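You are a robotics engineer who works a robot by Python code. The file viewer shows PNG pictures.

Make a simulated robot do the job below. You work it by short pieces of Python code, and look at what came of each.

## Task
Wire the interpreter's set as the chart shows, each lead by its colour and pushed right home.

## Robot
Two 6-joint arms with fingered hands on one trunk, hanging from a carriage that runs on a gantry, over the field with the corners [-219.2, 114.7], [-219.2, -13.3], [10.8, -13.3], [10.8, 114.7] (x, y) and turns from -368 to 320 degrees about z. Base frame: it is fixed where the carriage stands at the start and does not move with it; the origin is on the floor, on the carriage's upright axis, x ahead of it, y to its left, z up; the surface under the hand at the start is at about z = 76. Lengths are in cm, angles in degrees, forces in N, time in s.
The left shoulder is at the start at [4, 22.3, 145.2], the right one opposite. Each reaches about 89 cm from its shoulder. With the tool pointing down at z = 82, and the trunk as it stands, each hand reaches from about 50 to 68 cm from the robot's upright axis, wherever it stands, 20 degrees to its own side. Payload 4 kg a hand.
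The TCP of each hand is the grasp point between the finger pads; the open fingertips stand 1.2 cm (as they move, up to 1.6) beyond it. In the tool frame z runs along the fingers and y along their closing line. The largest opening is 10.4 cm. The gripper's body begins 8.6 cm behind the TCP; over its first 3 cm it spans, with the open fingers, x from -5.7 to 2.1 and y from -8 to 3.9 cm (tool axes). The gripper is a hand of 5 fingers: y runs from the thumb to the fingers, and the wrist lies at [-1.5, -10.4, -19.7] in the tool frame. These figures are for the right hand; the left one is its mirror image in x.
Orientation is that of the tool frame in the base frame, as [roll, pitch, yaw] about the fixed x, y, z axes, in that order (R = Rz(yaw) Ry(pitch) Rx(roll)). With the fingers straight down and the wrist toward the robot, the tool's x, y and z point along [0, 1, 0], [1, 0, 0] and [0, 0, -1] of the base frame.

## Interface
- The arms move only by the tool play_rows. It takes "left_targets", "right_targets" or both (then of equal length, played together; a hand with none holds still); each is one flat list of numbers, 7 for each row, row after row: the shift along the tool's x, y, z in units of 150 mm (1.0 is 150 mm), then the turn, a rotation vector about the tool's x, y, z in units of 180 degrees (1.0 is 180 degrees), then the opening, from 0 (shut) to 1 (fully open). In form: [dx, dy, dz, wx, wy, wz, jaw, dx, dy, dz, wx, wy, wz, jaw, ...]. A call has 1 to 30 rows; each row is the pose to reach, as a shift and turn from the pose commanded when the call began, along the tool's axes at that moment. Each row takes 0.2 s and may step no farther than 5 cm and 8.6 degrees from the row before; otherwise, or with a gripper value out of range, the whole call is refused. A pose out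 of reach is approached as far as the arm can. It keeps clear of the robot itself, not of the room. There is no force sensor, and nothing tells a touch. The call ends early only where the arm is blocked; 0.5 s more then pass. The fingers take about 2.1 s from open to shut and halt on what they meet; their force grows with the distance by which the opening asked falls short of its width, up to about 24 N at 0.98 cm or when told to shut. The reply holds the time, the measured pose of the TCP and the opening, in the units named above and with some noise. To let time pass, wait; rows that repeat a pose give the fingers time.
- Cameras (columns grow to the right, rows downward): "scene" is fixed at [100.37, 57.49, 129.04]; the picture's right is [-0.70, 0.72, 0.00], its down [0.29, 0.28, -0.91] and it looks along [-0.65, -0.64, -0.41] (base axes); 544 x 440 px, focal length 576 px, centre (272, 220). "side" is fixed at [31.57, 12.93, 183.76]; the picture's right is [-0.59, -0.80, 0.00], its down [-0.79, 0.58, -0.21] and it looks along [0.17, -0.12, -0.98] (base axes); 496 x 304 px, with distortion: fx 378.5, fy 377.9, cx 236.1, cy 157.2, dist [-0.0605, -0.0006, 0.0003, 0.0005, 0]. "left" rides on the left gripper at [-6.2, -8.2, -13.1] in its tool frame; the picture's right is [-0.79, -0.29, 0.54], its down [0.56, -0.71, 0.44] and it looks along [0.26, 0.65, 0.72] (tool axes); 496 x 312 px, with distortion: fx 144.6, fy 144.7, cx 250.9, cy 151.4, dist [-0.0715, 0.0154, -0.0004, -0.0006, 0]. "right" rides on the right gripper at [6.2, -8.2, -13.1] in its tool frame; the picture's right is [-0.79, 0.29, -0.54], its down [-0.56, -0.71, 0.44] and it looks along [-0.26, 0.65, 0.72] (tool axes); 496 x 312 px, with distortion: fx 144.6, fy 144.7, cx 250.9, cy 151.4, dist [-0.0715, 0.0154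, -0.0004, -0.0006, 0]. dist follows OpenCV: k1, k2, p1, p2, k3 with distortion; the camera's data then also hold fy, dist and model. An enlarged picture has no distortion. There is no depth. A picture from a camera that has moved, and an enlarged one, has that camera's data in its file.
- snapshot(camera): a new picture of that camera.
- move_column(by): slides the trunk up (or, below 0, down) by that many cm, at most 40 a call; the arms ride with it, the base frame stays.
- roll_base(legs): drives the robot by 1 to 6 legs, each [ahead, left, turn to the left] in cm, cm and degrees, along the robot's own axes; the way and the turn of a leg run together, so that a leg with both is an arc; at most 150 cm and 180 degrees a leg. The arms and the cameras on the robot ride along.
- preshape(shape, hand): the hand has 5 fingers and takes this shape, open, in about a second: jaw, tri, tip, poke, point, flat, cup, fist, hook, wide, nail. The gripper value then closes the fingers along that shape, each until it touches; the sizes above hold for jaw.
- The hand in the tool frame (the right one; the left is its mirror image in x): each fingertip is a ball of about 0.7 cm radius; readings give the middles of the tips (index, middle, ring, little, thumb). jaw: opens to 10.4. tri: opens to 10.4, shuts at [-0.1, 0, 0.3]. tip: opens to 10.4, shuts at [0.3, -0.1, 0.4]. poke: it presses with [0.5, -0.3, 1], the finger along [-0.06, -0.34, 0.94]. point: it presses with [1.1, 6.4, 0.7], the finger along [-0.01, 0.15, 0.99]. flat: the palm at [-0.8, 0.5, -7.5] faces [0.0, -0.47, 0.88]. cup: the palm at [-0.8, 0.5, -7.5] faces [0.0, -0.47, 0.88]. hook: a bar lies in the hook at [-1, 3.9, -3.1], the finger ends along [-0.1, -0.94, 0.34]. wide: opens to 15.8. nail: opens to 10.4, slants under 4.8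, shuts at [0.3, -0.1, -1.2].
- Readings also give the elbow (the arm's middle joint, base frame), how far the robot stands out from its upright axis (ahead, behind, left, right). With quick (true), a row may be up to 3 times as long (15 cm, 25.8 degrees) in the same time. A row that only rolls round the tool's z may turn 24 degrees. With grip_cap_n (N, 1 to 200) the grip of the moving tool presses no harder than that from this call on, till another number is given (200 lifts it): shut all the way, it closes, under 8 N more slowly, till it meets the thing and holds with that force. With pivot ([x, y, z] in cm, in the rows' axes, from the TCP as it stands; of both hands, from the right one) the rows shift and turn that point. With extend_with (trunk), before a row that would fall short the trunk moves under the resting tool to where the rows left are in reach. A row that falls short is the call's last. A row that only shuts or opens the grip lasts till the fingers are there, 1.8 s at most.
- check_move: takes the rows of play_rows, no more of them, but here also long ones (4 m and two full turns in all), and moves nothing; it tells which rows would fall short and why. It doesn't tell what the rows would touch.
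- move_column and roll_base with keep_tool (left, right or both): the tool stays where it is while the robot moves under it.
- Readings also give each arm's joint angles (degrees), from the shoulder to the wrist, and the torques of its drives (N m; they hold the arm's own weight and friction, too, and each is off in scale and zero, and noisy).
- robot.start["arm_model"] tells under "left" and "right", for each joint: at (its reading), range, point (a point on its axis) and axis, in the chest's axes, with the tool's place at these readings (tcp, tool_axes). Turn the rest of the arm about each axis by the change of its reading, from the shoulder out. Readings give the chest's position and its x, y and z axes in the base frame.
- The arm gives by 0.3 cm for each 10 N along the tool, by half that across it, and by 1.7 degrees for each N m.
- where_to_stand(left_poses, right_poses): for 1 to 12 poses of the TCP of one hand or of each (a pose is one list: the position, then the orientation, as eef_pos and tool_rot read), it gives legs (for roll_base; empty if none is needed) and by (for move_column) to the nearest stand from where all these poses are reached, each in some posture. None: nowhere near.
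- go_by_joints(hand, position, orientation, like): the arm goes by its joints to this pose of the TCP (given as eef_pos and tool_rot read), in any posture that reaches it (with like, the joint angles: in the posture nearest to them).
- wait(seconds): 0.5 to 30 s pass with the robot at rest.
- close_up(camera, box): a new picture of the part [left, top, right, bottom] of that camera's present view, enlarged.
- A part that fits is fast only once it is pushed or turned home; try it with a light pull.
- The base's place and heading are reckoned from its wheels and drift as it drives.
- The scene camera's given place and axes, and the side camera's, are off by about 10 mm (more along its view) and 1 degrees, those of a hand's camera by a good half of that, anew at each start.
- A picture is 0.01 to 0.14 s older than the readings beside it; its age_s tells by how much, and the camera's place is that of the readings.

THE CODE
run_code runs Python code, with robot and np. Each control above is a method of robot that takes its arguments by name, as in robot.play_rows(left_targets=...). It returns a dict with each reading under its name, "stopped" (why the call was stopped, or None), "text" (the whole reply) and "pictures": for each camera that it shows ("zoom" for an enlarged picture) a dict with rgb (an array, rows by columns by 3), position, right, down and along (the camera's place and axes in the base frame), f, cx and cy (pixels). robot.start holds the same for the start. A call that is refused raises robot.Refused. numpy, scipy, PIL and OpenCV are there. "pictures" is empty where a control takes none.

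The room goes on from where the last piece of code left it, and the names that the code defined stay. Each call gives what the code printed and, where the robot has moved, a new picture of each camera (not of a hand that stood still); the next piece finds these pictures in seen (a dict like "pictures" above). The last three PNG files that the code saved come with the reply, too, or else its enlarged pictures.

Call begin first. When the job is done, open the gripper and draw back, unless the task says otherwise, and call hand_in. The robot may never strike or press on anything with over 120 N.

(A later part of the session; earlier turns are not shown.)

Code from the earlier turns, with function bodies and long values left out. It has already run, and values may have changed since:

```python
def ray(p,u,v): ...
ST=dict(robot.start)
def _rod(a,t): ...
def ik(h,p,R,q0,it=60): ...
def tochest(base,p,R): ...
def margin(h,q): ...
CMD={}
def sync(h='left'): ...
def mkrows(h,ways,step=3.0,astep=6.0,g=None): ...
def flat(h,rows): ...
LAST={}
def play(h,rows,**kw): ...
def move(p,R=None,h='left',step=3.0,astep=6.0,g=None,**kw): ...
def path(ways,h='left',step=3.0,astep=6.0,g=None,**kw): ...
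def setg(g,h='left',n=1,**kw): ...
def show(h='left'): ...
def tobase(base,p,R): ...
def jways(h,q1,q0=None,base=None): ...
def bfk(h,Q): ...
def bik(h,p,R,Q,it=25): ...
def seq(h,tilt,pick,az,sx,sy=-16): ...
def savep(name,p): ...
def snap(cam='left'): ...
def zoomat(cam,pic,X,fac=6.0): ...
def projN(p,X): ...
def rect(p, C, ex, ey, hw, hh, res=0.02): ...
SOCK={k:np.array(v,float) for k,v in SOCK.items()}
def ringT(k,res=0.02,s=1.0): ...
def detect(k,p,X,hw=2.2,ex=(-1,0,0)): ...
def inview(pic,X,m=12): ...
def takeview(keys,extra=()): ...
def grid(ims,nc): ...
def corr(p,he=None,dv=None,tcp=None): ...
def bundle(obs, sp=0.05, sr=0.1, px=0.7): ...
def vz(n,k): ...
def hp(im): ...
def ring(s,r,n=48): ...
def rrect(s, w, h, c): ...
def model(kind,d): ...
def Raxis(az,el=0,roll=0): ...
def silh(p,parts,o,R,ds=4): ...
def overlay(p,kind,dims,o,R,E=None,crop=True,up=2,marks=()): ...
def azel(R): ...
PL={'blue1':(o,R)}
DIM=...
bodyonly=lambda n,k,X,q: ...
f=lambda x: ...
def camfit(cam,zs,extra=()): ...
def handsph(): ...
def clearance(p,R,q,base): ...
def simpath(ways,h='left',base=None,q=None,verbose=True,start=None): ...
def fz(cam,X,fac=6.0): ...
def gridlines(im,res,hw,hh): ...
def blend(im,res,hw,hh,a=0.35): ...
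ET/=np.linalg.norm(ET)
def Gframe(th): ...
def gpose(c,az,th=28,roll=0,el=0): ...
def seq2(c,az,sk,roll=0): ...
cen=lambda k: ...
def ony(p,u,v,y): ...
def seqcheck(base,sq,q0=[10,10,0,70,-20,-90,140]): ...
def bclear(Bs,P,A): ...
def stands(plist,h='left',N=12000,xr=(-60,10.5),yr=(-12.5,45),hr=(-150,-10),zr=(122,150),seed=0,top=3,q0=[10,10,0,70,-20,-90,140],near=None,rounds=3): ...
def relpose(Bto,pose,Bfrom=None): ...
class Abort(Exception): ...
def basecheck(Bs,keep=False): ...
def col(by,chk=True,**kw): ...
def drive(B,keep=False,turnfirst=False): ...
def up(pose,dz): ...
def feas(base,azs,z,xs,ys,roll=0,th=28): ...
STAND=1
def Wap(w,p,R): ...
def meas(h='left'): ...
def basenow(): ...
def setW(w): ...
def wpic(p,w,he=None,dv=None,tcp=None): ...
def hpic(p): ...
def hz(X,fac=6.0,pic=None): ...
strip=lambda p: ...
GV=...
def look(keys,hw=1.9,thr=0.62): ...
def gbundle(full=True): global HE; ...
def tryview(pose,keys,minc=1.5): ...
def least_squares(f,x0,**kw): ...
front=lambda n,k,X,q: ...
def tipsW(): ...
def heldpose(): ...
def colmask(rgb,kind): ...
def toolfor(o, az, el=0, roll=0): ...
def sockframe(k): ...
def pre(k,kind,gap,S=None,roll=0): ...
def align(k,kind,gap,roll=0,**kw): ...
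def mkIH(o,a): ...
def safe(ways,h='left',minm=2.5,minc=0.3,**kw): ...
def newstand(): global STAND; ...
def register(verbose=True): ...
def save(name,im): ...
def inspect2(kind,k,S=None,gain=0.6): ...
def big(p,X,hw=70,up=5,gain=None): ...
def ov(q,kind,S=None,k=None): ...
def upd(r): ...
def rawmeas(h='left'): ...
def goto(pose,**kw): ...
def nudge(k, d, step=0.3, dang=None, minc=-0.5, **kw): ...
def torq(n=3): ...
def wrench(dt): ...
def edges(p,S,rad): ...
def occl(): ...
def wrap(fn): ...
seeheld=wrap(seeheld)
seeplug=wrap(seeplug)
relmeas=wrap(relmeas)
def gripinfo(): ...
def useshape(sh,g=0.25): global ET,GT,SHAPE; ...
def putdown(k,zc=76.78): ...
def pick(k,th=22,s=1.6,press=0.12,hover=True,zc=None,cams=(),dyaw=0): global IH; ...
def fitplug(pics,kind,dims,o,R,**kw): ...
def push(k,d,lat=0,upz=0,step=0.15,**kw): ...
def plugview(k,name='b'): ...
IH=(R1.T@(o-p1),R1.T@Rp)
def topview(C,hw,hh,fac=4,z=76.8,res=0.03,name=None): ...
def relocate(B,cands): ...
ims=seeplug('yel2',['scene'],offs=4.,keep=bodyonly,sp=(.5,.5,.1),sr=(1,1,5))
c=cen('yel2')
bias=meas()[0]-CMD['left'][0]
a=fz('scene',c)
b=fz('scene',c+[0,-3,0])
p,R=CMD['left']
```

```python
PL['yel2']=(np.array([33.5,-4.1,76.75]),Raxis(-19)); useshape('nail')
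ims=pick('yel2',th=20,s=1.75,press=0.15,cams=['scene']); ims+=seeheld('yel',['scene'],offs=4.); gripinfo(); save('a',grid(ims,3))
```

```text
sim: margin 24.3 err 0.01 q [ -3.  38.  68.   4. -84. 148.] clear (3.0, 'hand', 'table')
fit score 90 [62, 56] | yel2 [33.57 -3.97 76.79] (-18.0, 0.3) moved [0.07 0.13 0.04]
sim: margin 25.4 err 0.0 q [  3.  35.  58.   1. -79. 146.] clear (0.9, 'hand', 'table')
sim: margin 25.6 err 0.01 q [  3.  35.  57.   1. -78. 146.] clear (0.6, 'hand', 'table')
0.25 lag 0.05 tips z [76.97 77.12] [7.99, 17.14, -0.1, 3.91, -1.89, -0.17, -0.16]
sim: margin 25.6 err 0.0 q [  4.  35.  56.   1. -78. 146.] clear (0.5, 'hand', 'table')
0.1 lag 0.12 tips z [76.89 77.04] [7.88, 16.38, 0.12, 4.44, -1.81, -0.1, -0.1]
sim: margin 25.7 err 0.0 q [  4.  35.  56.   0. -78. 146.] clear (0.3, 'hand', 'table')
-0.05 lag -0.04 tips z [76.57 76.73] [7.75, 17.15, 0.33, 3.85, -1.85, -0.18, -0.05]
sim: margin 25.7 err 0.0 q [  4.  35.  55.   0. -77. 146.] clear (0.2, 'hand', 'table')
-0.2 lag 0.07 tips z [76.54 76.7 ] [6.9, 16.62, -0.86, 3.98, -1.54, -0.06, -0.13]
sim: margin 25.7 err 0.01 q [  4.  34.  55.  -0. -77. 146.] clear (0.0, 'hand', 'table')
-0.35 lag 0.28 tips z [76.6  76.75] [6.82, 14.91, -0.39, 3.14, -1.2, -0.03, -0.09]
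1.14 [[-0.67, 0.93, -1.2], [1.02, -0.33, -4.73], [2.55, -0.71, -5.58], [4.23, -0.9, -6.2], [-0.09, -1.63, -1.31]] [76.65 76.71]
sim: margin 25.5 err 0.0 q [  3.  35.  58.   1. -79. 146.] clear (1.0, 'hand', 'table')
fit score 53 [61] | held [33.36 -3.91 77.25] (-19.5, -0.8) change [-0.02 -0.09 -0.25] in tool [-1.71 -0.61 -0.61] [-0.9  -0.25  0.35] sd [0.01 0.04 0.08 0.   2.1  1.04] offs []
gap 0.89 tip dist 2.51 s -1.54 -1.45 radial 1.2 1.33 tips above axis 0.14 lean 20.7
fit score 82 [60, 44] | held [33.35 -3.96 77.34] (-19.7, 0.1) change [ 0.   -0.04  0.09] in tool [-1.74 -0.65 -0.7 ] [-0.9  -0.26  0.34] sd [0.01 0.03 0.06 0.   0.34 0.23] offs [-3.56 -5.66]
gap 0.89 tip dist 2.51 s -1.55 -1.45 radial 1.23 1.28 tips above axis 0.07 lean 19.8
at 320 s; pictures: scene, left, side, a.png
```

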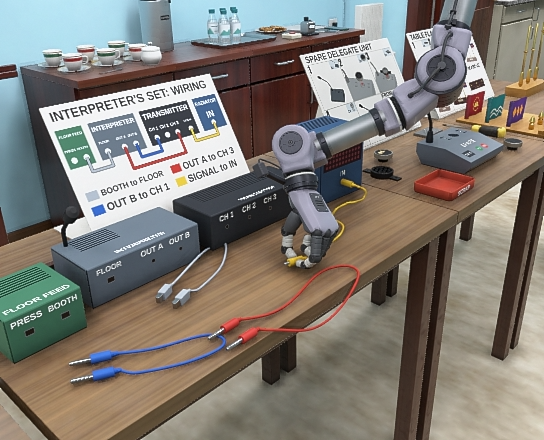

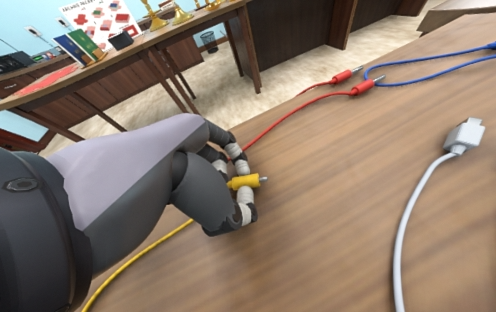

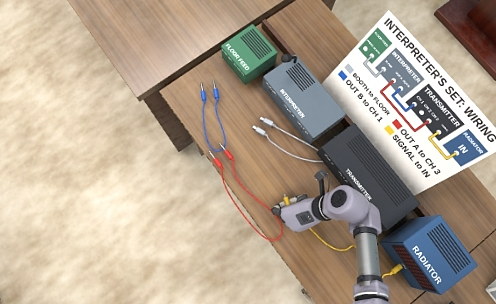

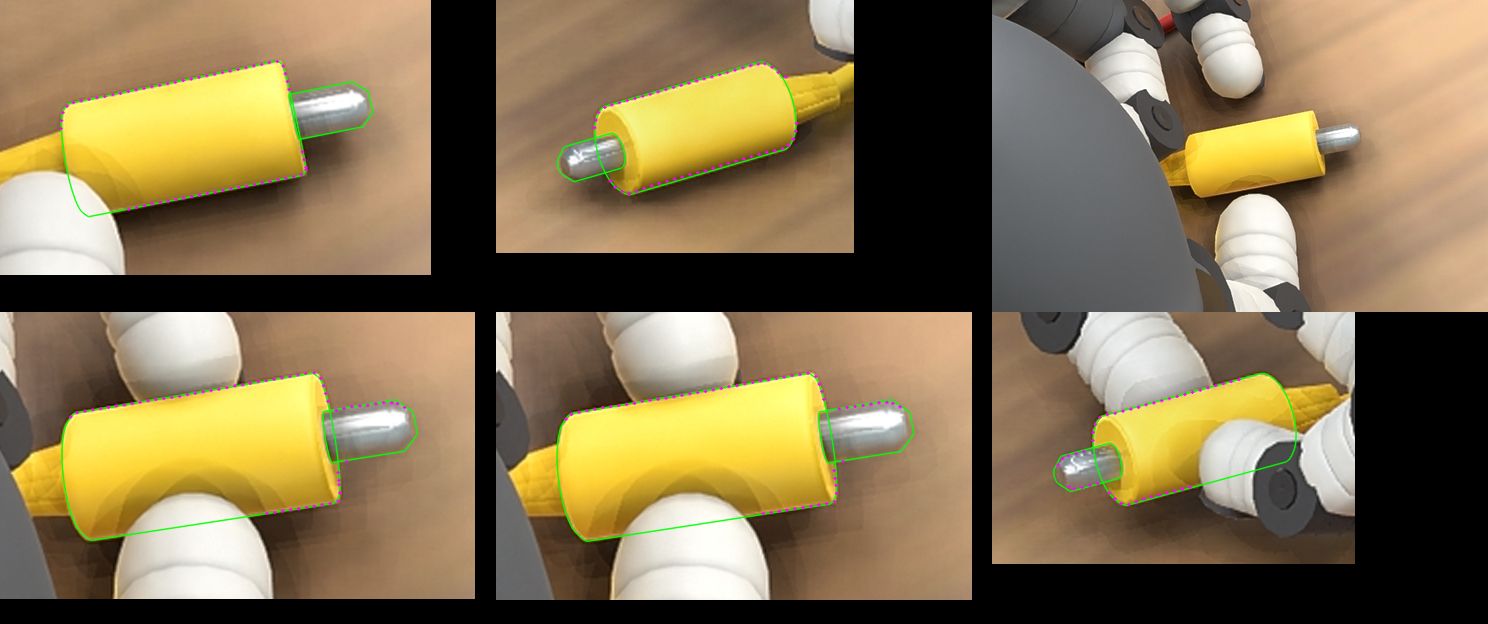

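```python
setg(0.0,n=5,grip_cap_n=12); ims=seeheld('yel',['scene'],offs=4.); gripinfo()
safe([toolfor([33,-4,80.5],-22,0,0),toolfor([25,-7,81.5],-55,0,-5),pre('SIG','yel',7.5,roll=-8)],step=1.5,astep=5)
GV[:]=[v for v in GV if v['stand']!=STAND]; look(['SIG','CH3','CH2']); register()
ims+=seeheld('yel',['scene'],offs=4.,sr=(3,3,5)); gripinfo()
goto(pre('SIG','yel',4.5,roll=-10)); ims+=relmeas('yel','SIG',sr=(3,1.5,3)); gripinfo(); save('a',grid(ims,3))
```

```text
fit score 79 [62, 44] | held [33.35 -3.97 77.29] (-21.2, -0.1) change [-0.01  0.02 -0.03] in tool [-1.72 -0.63 -0.67] [-0.9  -0.28  0.34] sd [0.01 0.03 0.06 0.   0.36 0.24] offs [-1.97 -5.2 ]
gap 0.78 tip dist 2.51 s -1.45 -1.35 radial 1.19 1.32 tips above axis 0.09 lean 19.9
sim: margin 24.0 err 0.0 q [-42.  45. 106.   2. -51. 119.] clear (2.6, 'hand', 'table')
SIG 0.91 CH3 0.89 CH2 0.79 
W [ 0.31 -0.05 -0.07  0.15] rms px 0.15945007288323487 n 3
fit score 54 [65, 4] | held [ 14.57 -10.58  80.07] (-90.3, 0.6) change [-0.03  0.02 -0.09] in tool [-1.67 -0.6  -0.6 ] [-0.9  -0.29  0.34] sd [0.01 0.03 0.06 0.   1.01 0.53] offs [ 1.25 -6.39]
gap 0.77 tip dist 2.44 s -1.47 -1.54 radial 1.19 1.27 tips above axis 0.16 lean 19.6
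sim: margin 30.7 err 0.0 q [-35.  41. 107.   6. -58. 112.] clear (1.2, 'cam', 'rad')
sim: margin 30.8 err 0.0 q [-35.  41. 107.   6. -58. 112.] clear (1.2, 'cam', 'rad')
fit score 49 [67, 2] | det 0 0.84; det 1 0.89; res [array([-0.7,  0.8]), array([-2.1, -0.7])]
socket [ 14.64 -19.04  80.22] vs map [0.11 0.05 0.1 ] | tip (depth,left,up) [-4.56 -0.1  -0.15] angles [-0.95 -0.25] | slip [-0.03  0.01 -0.08] offs [-0.15  0.42]
gap 0.76 tip dist 2.28 s -1.48 -1.5 radial 1.02 1.31 tips above axis 0.24 lean 19.8
at 326 s; pictures: scene, left, side, a.png
```

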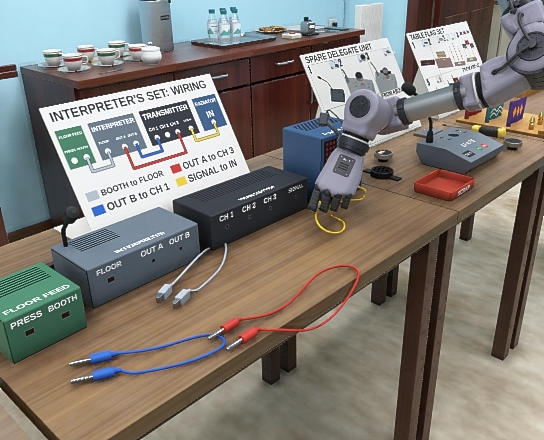

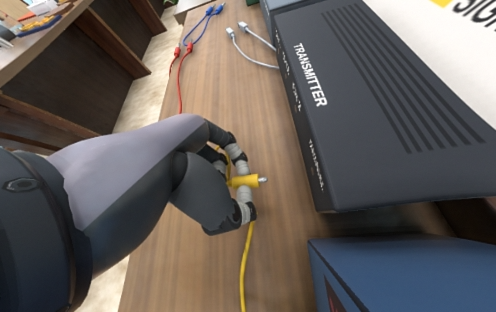

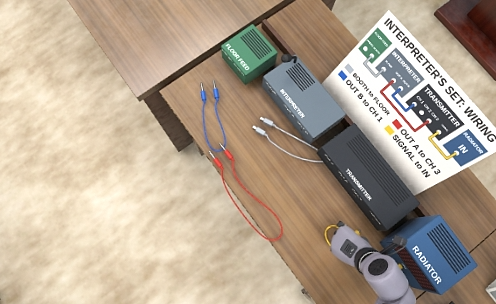

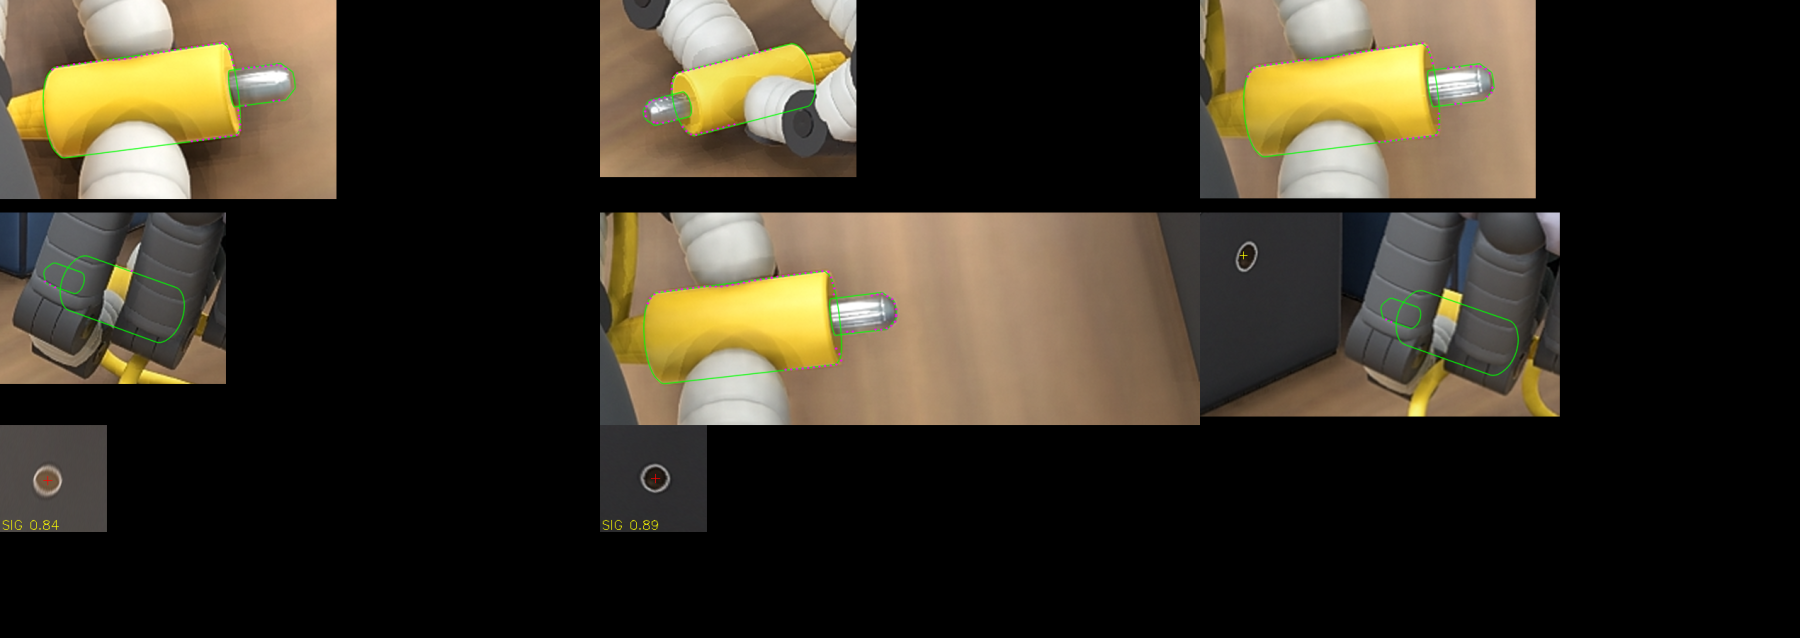

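```python
def occl():
    p,R=meas(); T=np.array(ST['left_fingertips']); mid=p+R@((T[0]+T[4])/2); B=[]
    if SHAPE=='nail': chains=((T[0],[(0,0,0,.75),(0,.8,-.25,.8),(-.1,1.6,-.5,.95),(-.2,2.0,-1.3,.9),(-.3,2.4,-2.3,1.05),(-.3,2.4,-3.5,1.)]),(T[4],[(0,0,0,.8),(0,-.8,-.4,.85),(0,-1.6,-.9,1.05),(0,-1.8,-2,1.05),(0,-1.8,-3.2,1.3)]))
    else: chains=((T[0],[(0,0,0,.75),(-.1,.45,-.7,.8),(-.15,.9,-1.4,.95),(-.2,1.3,-2.2,.9),(-.25,1.8,-3.1,1.)]),(T[4],[(0,0,0,.8),(0,-.2,-.9,.85),(0,-.35,-1.9,1.05),(0,-.5,-3,1.05),(0,-.7,-4.2,1.3),(0,-1,-5.5,1.8)]))
    for t,ch in chains: B.append([(p+R@(t+np.array(c[:3])),c[3]) for c in ch])
    cur=[(p+R@np.array([x,3.0,z]),1.0) for x,z0 in((1.1,-3.1),(3.1,-3.7),(5,-4.8)) for z in(z0,z0-1.2,z0-2.4)]
    def f(pic,uv):
        o,d=ray(pic,*uv); side=(mid-o)@(R@ET)
        for c,r_ in (B[1]+B[0][:1] if side>0 else B[0]+cur+B[1][:1]):
            if np.linalg.norm(np.cross(c-o,d))<r_+0.05: return True
        return False
    return f
def tipat(X,kind,az,roll=0,el=0):
    l=DIM[kind][1][3 if kind=='grey' else 2]; return toolfor(np.array(X)-Raxis(az,el)[:,0]*l,az,el,roll)
S=SOCK['SIG']; goto(tipat(S+[0.5,6.0,0],'yel',-62,-10)); ims=relmeas('yel','SIG',sr=(3,2,3)); gripinfo(); save('a',grid(ims,2))
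```

```text
sim: margin 31.6 err 0.0 q [-30.  33. 108.   0. -77. 132.] clear (1.3, 'cam', 'rad')
fit score 62 [58, 28] | det 0 0.79; det 1 0.87; res [array([-0.7,  0.3]), array([-1.7, -0.5])]
socket [ 14.7  -19.2   79.89] vs map [ 0.17 -0.11 -0.23] | tip (depth,left,up) [-6.07  0.38  0.21] angles [27.88 -1.12] | slip [ 0.01  0.   -0.01] offs [ 4.59 -7.25]
gap 0.76 tip dist 2.28 s -1.5 -1.52 radial 1.02 1.3 tips above axis 0.22 lean 20.8
at 328 s; pictures: scene, left, side, a.png
```

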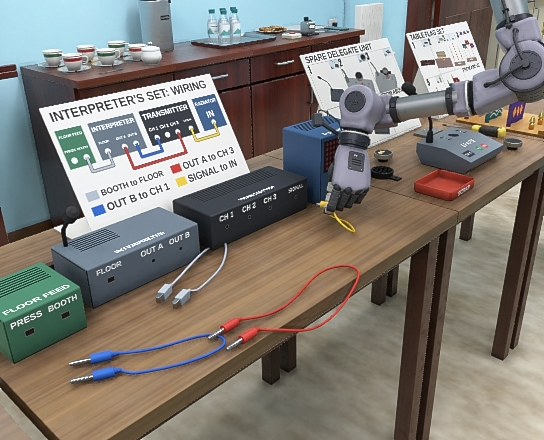

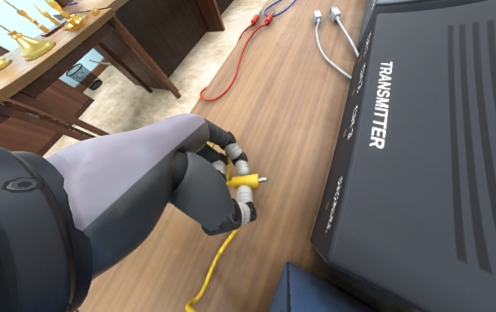

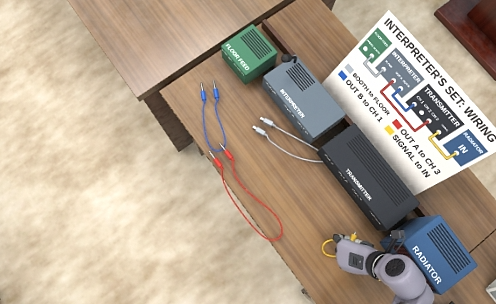

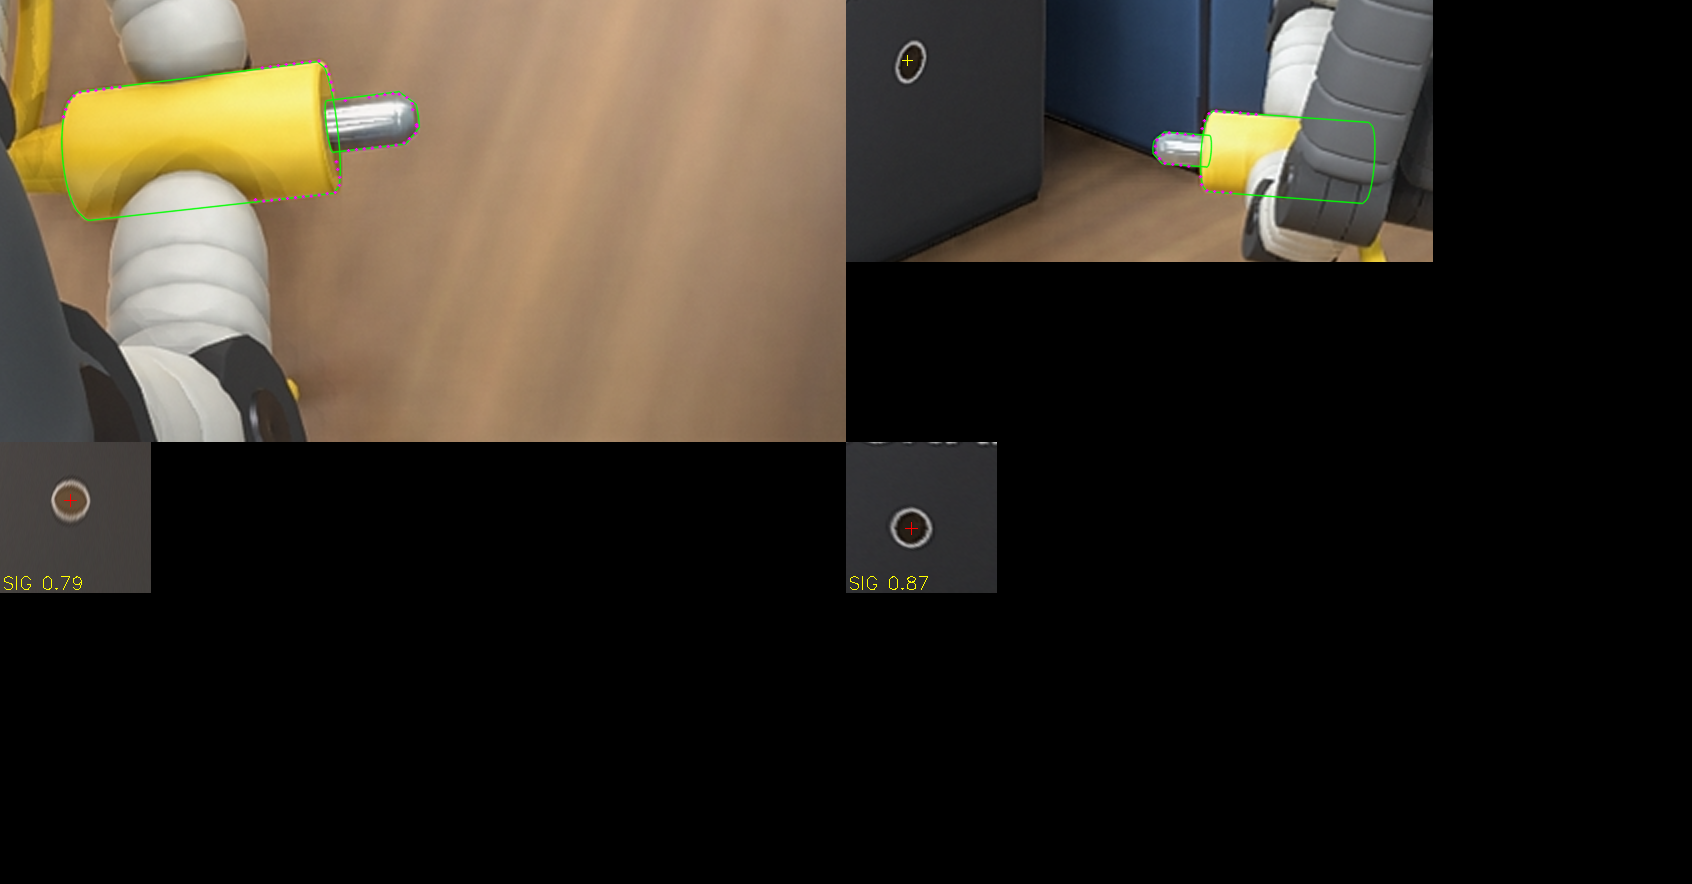

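```python
import inspect
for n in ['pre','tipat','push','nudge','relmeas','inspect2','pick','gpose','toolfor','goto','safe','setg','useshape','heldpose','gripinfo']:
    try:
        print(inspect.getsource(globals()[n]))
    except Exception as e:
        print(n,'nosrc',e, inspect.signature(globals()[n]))
print(LAST)
print(IH)
show()
```

```text
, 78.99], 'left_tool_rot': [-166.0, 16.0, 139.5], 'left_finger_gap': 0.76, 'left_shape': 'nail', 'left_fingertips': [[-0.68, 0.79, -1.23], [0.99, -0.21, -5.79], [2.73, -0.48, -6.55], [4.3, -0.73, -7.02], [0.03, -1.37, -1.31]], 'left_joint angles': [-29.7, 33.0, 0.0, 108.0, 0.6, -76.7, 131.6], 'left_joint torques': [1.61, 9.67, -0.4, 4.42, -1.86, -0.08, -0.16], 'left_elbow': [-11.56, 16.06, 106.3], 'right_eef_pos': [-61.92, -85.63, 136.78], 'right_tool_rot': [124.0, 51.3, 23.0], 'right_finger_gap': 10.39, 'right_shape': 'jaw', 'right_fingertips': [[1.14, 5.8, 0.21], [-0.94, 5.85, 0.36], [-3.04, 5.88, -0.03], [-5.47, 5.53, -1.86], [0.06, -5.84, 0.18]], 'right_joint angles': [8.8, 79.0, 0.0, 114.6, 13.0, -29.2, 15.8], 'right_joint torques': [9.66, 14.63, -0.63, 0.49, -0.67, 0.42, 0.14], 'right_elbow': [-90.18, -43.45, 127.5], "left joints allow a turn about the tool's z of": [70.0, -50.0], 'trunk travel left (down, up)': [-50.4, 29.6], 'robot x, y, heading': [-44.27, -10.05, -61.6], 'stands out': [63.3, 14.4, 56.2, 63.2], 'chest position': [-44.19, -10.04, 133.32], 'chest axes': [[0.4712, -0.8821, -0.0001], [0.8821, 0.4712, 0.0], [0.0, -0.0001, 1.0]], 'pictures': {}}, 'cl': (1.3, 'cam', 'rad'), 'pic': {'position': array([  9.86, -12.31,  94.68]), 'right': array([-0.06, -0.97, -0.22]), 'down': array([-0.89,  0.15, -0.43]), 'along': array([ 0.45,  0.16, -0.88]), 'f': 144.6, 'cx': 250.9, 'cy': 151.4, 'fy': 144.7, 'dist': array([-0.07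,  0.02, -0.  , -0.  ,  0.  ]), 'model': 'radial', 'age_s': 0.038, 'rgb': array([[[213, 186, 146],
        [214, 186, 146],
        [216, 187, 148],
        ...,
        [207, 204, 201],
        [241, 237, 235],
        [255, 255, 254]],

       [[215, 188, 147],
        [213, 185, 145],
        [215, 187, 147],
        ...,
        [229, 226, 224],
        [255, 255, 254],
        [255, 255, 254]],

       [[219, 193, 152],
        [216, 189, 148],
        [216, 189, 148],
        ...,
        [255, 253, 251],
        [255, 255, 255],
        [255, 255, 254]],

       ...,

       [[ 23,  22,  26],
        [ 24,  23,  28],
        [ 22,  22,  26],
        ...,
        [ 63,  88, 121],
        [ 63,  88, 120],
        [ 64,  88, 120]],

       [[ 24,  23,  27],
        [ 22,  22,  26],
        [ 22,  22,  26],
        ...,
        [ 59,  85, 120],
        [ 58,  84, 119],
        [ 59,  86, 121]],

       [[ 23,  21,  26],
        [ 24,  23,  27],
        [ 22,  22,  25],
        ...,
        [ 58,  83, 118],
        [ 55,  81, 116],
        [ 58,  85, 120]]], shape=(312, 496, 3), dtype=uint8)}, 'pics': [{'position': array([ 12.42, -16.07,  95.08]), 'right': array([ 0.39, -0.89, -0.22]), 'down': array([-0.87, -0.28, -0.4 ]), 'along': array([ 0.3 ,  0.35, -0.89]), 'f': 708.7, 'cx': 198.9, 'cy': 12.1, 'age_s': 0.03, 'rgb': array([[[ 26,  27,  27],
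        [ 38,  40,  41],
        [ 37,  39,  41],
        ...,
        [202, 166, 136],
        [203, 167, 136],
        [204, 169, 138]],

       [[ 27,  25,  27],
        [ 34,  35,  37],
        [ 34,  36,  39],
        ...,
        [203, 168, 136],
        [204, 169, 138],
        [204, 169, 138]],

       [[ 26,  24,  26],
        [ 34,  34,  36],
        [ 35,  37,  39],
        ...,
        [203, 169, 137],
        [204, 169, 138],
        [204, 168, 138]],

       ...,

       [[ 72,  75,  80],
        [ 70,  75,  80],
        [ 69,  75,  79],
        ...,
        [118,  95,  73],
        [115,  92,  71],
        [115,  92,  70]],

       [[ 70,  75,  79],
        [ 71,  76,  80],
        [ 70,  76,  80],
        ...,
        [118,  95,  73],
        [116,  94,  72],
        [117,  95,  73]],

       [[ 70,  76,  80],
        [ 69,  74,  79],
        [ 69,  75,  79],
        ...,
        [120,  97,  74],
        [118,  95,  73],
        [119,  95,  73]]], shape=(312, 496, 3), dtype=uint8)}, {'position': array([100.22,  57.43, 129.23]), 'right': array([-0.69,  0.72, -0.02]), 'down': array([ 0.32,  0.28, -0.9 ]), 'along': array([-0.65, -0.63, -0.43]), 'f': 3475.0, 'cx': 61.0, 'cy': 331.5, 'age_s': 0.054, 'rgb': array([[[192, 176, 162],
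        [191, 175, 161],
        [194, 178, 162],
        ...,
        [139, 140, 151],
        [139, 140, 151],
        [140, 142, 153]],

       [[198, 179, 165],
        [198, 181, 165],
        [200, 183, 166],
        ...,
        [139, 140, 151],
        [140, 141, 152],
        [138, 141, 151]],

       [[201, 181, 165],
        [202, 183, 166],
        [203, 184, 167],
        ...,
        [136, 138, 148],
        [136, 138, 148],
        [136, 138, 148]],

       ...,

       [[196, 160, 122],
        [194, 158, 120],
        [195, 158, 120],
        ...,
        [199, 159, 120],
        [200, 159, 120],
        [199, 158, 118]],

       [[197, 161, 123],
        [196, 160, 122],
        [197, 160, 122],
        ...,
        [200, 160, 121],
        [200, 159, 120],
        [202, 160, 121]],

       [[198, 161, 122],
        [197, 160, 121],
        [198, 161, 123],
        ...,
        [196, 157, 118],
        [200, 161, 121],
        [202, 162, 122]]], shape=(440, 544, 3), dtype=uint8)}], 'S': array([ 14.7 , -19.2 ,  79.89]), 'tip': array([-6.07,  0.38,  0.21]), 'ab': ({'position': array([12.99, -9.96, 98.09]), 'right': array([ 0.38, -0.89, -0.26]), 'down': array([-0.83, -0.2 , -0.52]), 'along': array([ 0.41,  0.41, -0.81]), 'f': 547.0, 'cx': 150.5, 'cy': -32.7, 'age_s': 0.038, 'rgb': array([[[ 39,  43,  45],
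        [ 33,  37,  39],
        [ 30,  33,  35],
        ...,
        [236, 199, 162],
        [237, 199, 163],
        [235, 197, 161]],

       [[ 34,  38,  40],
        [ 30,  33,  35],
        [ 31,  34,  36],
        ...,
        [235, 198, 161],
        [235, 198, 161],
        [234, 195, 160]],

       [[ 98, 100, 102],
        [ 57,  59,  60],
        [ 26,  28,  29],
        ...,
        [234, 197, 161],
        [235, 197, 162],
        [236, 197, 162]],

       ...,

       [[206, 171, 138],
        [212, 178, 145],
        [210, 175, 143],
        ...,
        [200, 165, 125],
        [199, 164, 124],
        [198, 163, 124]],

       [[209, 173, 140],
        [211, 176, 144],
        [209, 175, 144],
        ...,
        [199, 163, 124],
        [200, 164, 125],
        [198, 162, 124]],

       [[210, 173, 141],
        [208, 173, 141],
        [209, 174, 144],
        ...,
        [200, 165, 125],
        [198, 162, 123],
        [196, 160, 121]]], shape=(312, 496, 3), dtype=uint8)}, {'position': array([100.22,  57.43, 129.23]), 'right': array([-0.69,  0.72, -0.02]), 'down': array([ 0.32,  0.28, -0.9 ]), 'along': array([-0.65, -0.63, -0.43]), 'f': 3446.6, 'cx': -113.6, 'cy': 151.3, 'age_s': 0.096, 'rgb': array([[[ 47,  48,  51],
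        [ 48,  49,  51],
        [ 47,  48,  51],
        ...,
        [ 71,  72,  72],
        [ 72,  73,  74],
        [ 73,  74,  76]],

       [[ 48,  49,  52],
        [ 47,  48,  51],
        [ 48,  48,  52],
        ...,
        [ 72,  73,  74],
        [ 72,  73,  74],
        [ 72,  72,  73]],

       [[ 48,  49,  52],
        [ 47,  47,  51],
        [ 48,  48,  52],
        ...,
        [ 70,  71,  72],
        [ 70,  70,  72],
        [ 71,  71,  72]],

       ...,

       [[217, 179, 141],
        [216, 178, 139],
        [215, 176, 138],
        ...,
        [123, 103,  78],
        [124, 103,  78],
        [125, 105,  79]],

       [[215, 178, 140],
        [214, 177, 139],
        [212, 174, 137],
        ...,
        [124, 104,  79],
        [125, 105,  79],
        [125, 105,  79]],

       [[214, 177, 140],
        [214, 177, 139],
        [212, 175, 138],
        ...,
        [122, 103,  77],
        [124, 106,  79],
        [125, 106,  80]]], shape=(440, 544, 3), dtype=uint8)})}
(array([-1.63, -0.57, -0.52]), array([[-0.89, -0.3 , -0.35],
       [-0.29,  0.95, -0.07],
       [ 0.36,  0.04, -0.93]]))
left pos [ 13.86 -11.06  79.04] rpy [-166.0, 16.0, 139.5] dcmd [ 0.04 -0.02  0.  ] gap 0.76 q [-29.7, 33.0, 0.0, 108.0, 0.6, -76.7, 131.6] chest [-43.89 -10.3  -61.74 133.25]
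at 328 s; pictures: none, as the robot has not moved
```

```python
S_=LAST['S'].copy()
P=pre('SIG','yel',4.5,S_,roll=-11)
print(simpath([P]))
goto(P,minc=0.3)
r=relmeas('yel','SIG'); print(LAST['S'],LAST['tip']); gripinfo()
inspect2('yel','SIG')
```

```text
sim: margin 30.8 err 0.0 q [-35.  42. 106.   7. -56. 112.] clear (1.5, 'cam', 'rad')
(np.float64(30.761235011459647), np.float64(0.0005097265278969584), array([-35.24,  41.58,   0.  , 106.37,   7.42, -56.45, 112.32]))
sim: margin 30.8 err 0.0 q [-35.  42. 106.   7. -56. 112.] clear (1.5, 'cam', 'rad')
fit score 53 [61, 3] | det 0 0.73; det 1 0.88; res [array([-1.2,  1.3]), array([-3.8, -1.2])]
socket [ 14.56 -19.13  80.24] vs map [ 0.03 -0.04  0.12] | tip (depth,left,up) [-4.41  0.08 -0.31] angles [-0.41  1.41] | slip [-0.01 -0.02  0.03] offs [-1.4   1.65]
[ 14.56 -19.13  80.24] [-4.41  0.08 -0.31]
gap 0.76 tip dist 2.28 s -1.49 -1.49 radial 1.02 1.31 tips above axis 0.24 lean 19.1
at 329 s; pictures: scene, left, side, a.png
```

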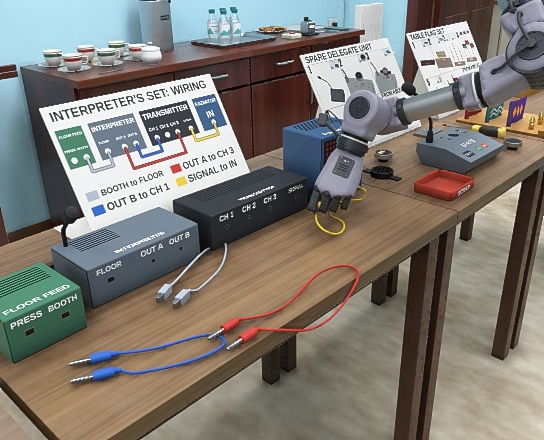

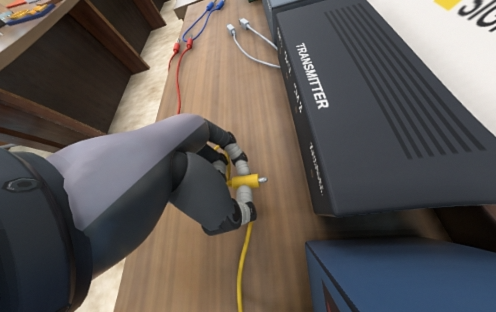

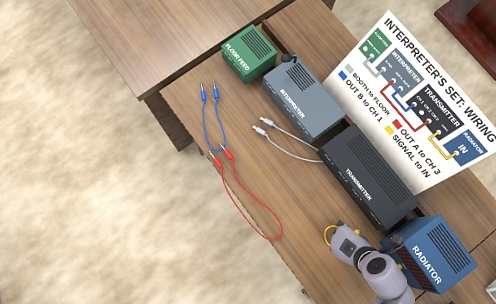

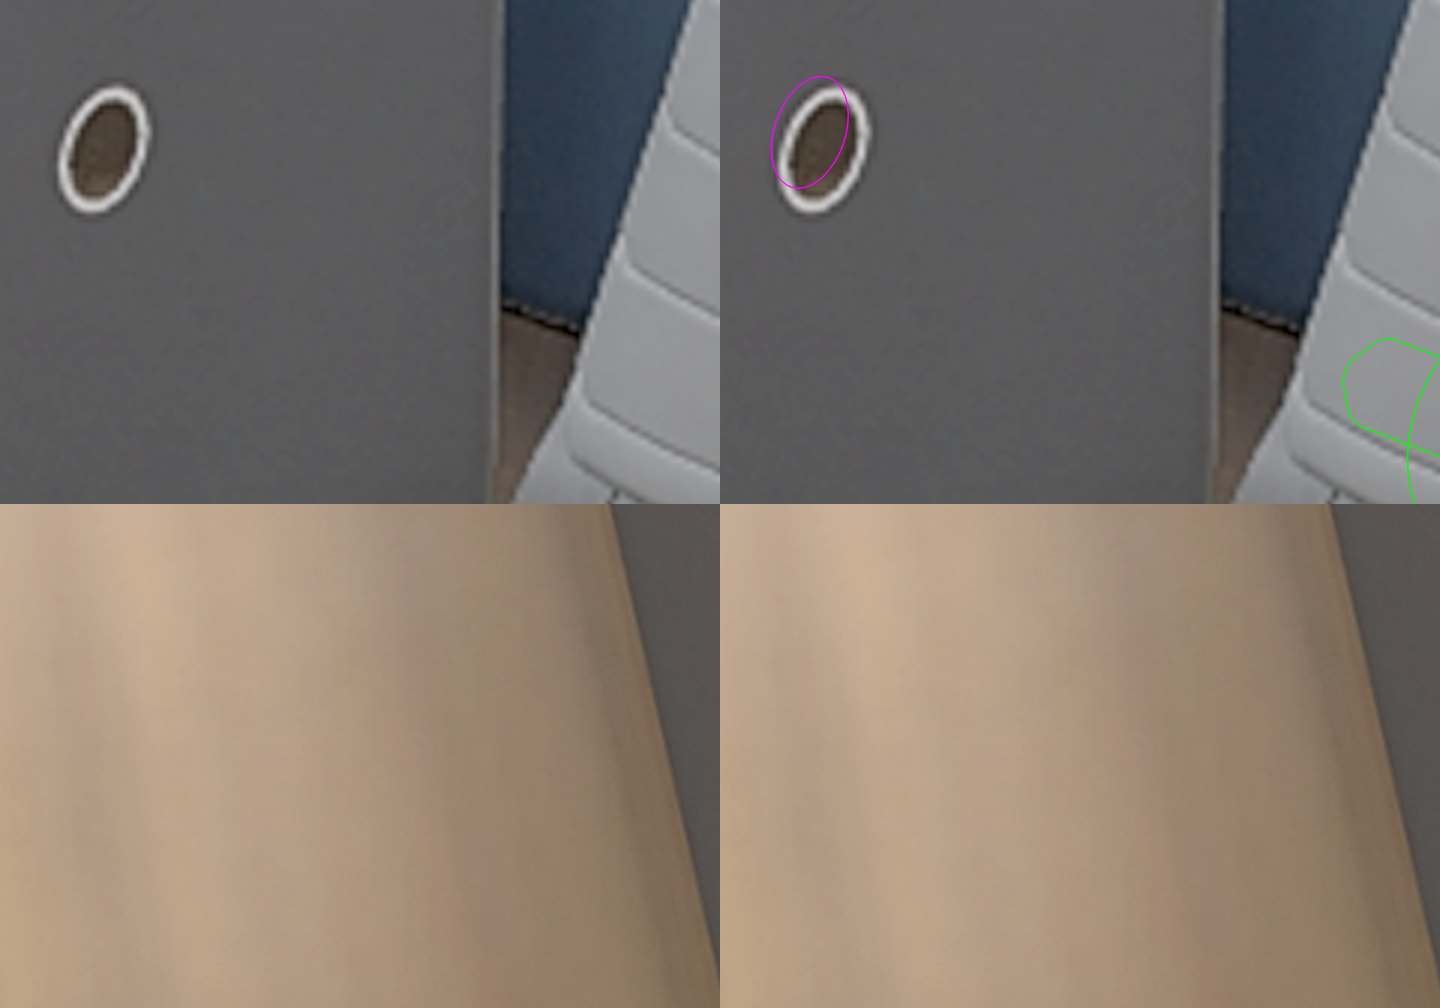

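```python
o,R=heldpose(); X=(o+R[:,0]*0.95+LAST['S'])/2
b=big(hz(X,4),X,200,3,0.7)
save('a',ov(b,'yel',LAST['S'],'SIG'))
P=hpic(snap()); print(P['position'],o,R[:,0])
```

```text
[ 11.2  -15.91  94.93] [ 14.65 -13.77  79.9 ] [-0.01 -1.    0.02]
at 329 s; pictures: a.png
```

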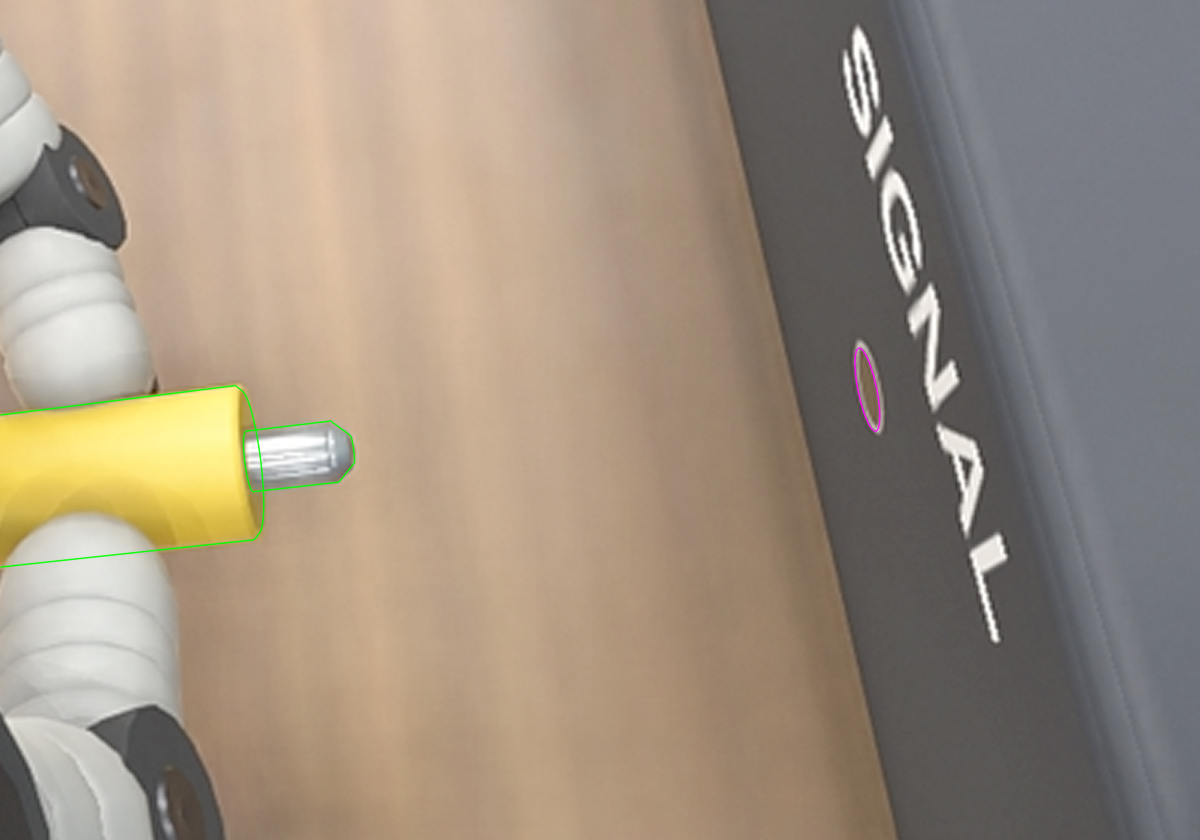

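```python
S_=np.array([14.65,-19.19,79.92])
def tipnow(kind,k,S):
    o,R=heldpose(); l=DIM[kind][1][3 if kind=='grey' else 2]; F=sockframe(k); return F.T@(o+R[:,0]*l-S), azel(R)
goto(pre('SIG','yel',0.5,S_,roll=-11),minc=0.3,step=1.0)
print(tipnow('yel','SIG',S_))
T0=np.array(ST['left_joint torques'])
for d in (0.3,0.2,0.2,0.2):
    push('SIG',d); print(tipnow('yel','SIG',S_))
plugview('SIG')
```

```text
sim: margin 35.7 err 0.0 q [-25.  34. 105.   5. -65. 104.] clear (0.9, 'wrist2', 'rad')
sim: margin 39.1 err 0.0 q [-25.  34. 105.   5. -66. 104.] clear (0.9, 'wrist2', 'rad')
(array([-0.36, -0.14, -0.04]), (-89.8, 0.0))
lag (depth,left,up) [ 0.05 -0.13 -0.05] tcp [ 14.39 -16.63  78.79] tips [-0.68, 0.79, -1.23] [0.03, -1.37, -1.31] F [-1.71 -0.44 -0.52]
(array([-0.15, -0.13, -0.05]), (-89.9, -0.0))
lag (depth,left,up) [ 0.09 -0.26 -0.09] tcp [ 14.26 -16.87  78.76] tips [-0.68, 0.79, -1.23] [0.03, -1.37, -1.31] F [-1.88 -0.03  0.49]
(array([ 0.09, -0.25, -0.09]), (-89.9, -0.0))
lag (depth,left,up) [-0.   -0.1  -0.11] tcp [ 14.42 -16.98  78.73] tips [-0.68, 0.97, -1.19] [0.03, -1.37, -1.31] F [-2.68 -0.69 -0.03]
(array([ 0.2 , -0.1 , -0.11]), (-90.0, 0.1))
lag (depth,left,up) [-0.12 -0.17 -0.03] tcp [ 14.35 -17.07  78.81] tips [-0.74, 0.8, -1.06] [-0.02, -1.23, -1.31] F [-2.46 -3.54 -2.41]
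(array([ 0.28, -0.17, -0.03]), (-89.9, 0.1))
at 334 s; pictures: scene, left, side, b.png
```

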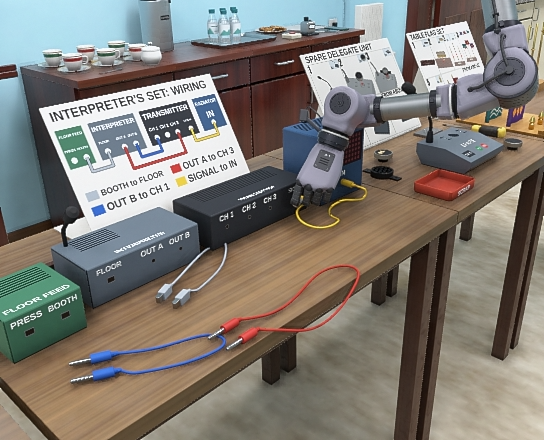

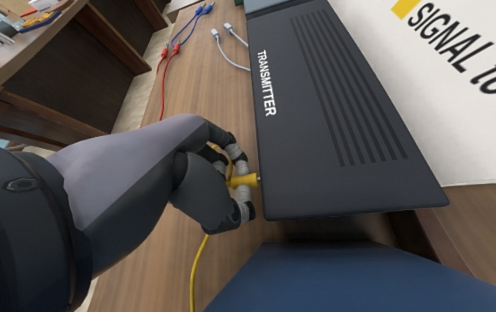

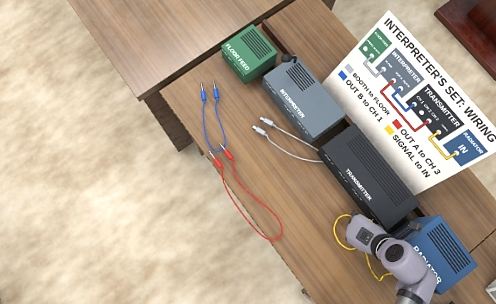

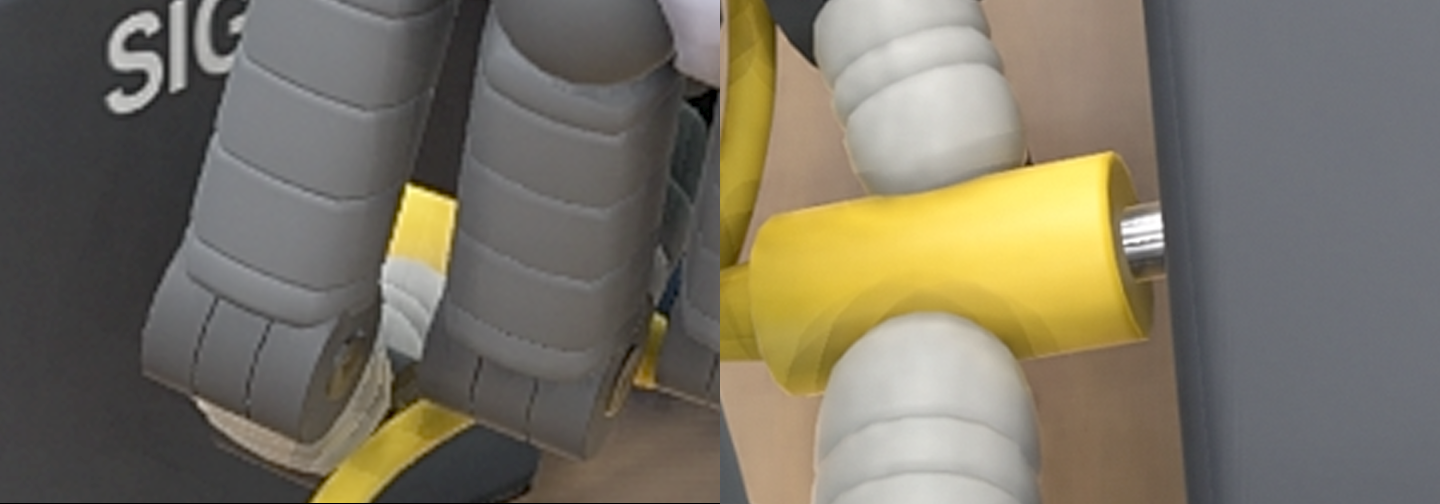

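```python
IH0=(IH[0].copy(),IH[1].copy())
ims=seeheld('yel',[],sr=(3,6,8)); gripinfo()
print(tipnow('yel','SIG',S_), heldpose()[0], IH[0]-IH0[0])
print(rawmeas()[0],meas()[0],CMD['left'][0])
save('a',ims[0])
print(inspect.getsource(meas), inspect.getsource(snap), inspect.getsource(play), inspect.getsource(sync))
```

```text
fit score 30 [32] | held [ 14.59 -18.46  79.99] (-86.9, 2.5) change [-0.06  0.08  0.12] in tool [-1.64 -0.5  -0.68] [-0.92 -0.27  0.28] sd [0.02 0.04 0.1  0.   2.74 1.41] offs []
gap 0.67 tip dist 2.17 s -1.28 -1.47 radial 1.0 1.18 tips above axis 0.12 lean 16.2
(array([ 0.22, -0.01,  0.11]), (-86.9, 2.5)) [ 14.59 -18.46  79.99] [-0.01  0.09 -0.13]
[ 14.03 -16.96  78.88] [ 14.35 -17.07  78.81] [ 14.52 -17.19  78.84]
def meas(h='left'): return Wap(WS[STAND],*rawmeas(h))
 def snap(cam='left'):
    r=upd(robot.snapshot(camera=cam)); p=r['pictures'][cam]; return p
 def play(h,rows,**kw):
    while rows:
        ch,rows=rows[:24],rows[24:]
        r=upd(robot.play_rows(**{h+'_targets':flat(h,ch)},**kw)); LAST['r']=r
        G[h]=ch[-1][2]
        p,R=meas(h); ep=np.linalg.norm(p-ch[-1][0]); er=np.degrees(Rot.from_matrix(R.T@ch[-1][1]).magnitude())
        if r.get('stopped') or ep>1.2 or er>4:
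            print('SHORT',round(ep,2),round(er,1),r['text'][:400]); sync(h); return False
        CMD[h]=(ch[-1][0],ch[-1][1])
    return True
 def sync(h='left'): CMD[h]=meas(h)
at 334 s; pictures: a.png
```

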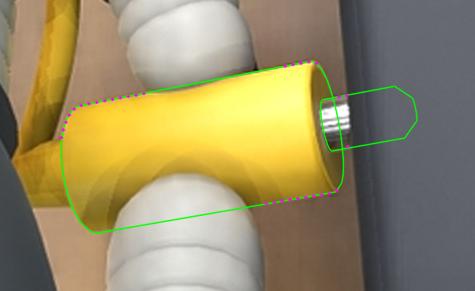

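```python
push('SIG',0.0,0.13,0.0)
for d in (0.15,0.15):
    push('SIG',d); ims=seeheld('yel',[],sr=(3,6,8)); gripinfo(); print(tipnow('yel','SIG',S_))
plugview('SIG')
```

```text
lag (depth,left,up) [ 0.03 -0.06 -0.  ] tcp [ 14.59 -17.22  78.84] tips [-0.74, 0.8, -1.06] [0.11, -1.26, -1.24] F [-2.63 -1.21  1.76]
lag (depth,left,up) [-0.09 -0.07 -0.  ] tcp [ 14.58 -17.25  78.84] tips [-0.74, 0.8, -1.06] [0.11, -1.26, -1.24] F [-3.37 -4.19 -1.71]
fit score 23 [31] | held [ 14.75 -18.56  80.  ] (-87.4, -3.6) change [-0.08 -0.07 -0.03] in tool [-1.54 -0.54 -0.68] [-0.89 -0.25  0.38] sd [0.03 0.04 0.1  0.   1.78 0.94] offs []
gap 0.59 tip dist 2.24 s -1.19 -1.5 radial 1.08 1.14 tips above axis -0.04 lean 22.2
(array([0.32, 0.14, 0.02]), (-87.4, -3.6))
lag (depth,left,up) [-0.24 -0.14  0.  ] tcp [ 14.51 -17.24  78.85] tips [-0.74, 0.8, -1.06] [0.11, -1.26, -1.24] F [-3.08 -5.07 -0.98]
fit score 19 [26] | held [ 14.7  -18.48  79.92] (-86.3, -7.8) change [-0.07  0.05 -0.09] in tool [-1.45 -0.47 -0.62] [-0.87 -0.21  0.44] sd [0.03 0.04 0.09 0.   3.67 1.92] offs []
gap 0.59 tip dist 2.24 s -1.08 -1.46 radial 1.07 1.14 tips above axis -0.04 lean 26.2
(array([ 0.23,  0.11, -0.13]), (-86.3, -7.8))
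at 336 s; pictures: scene, side, b.png
```

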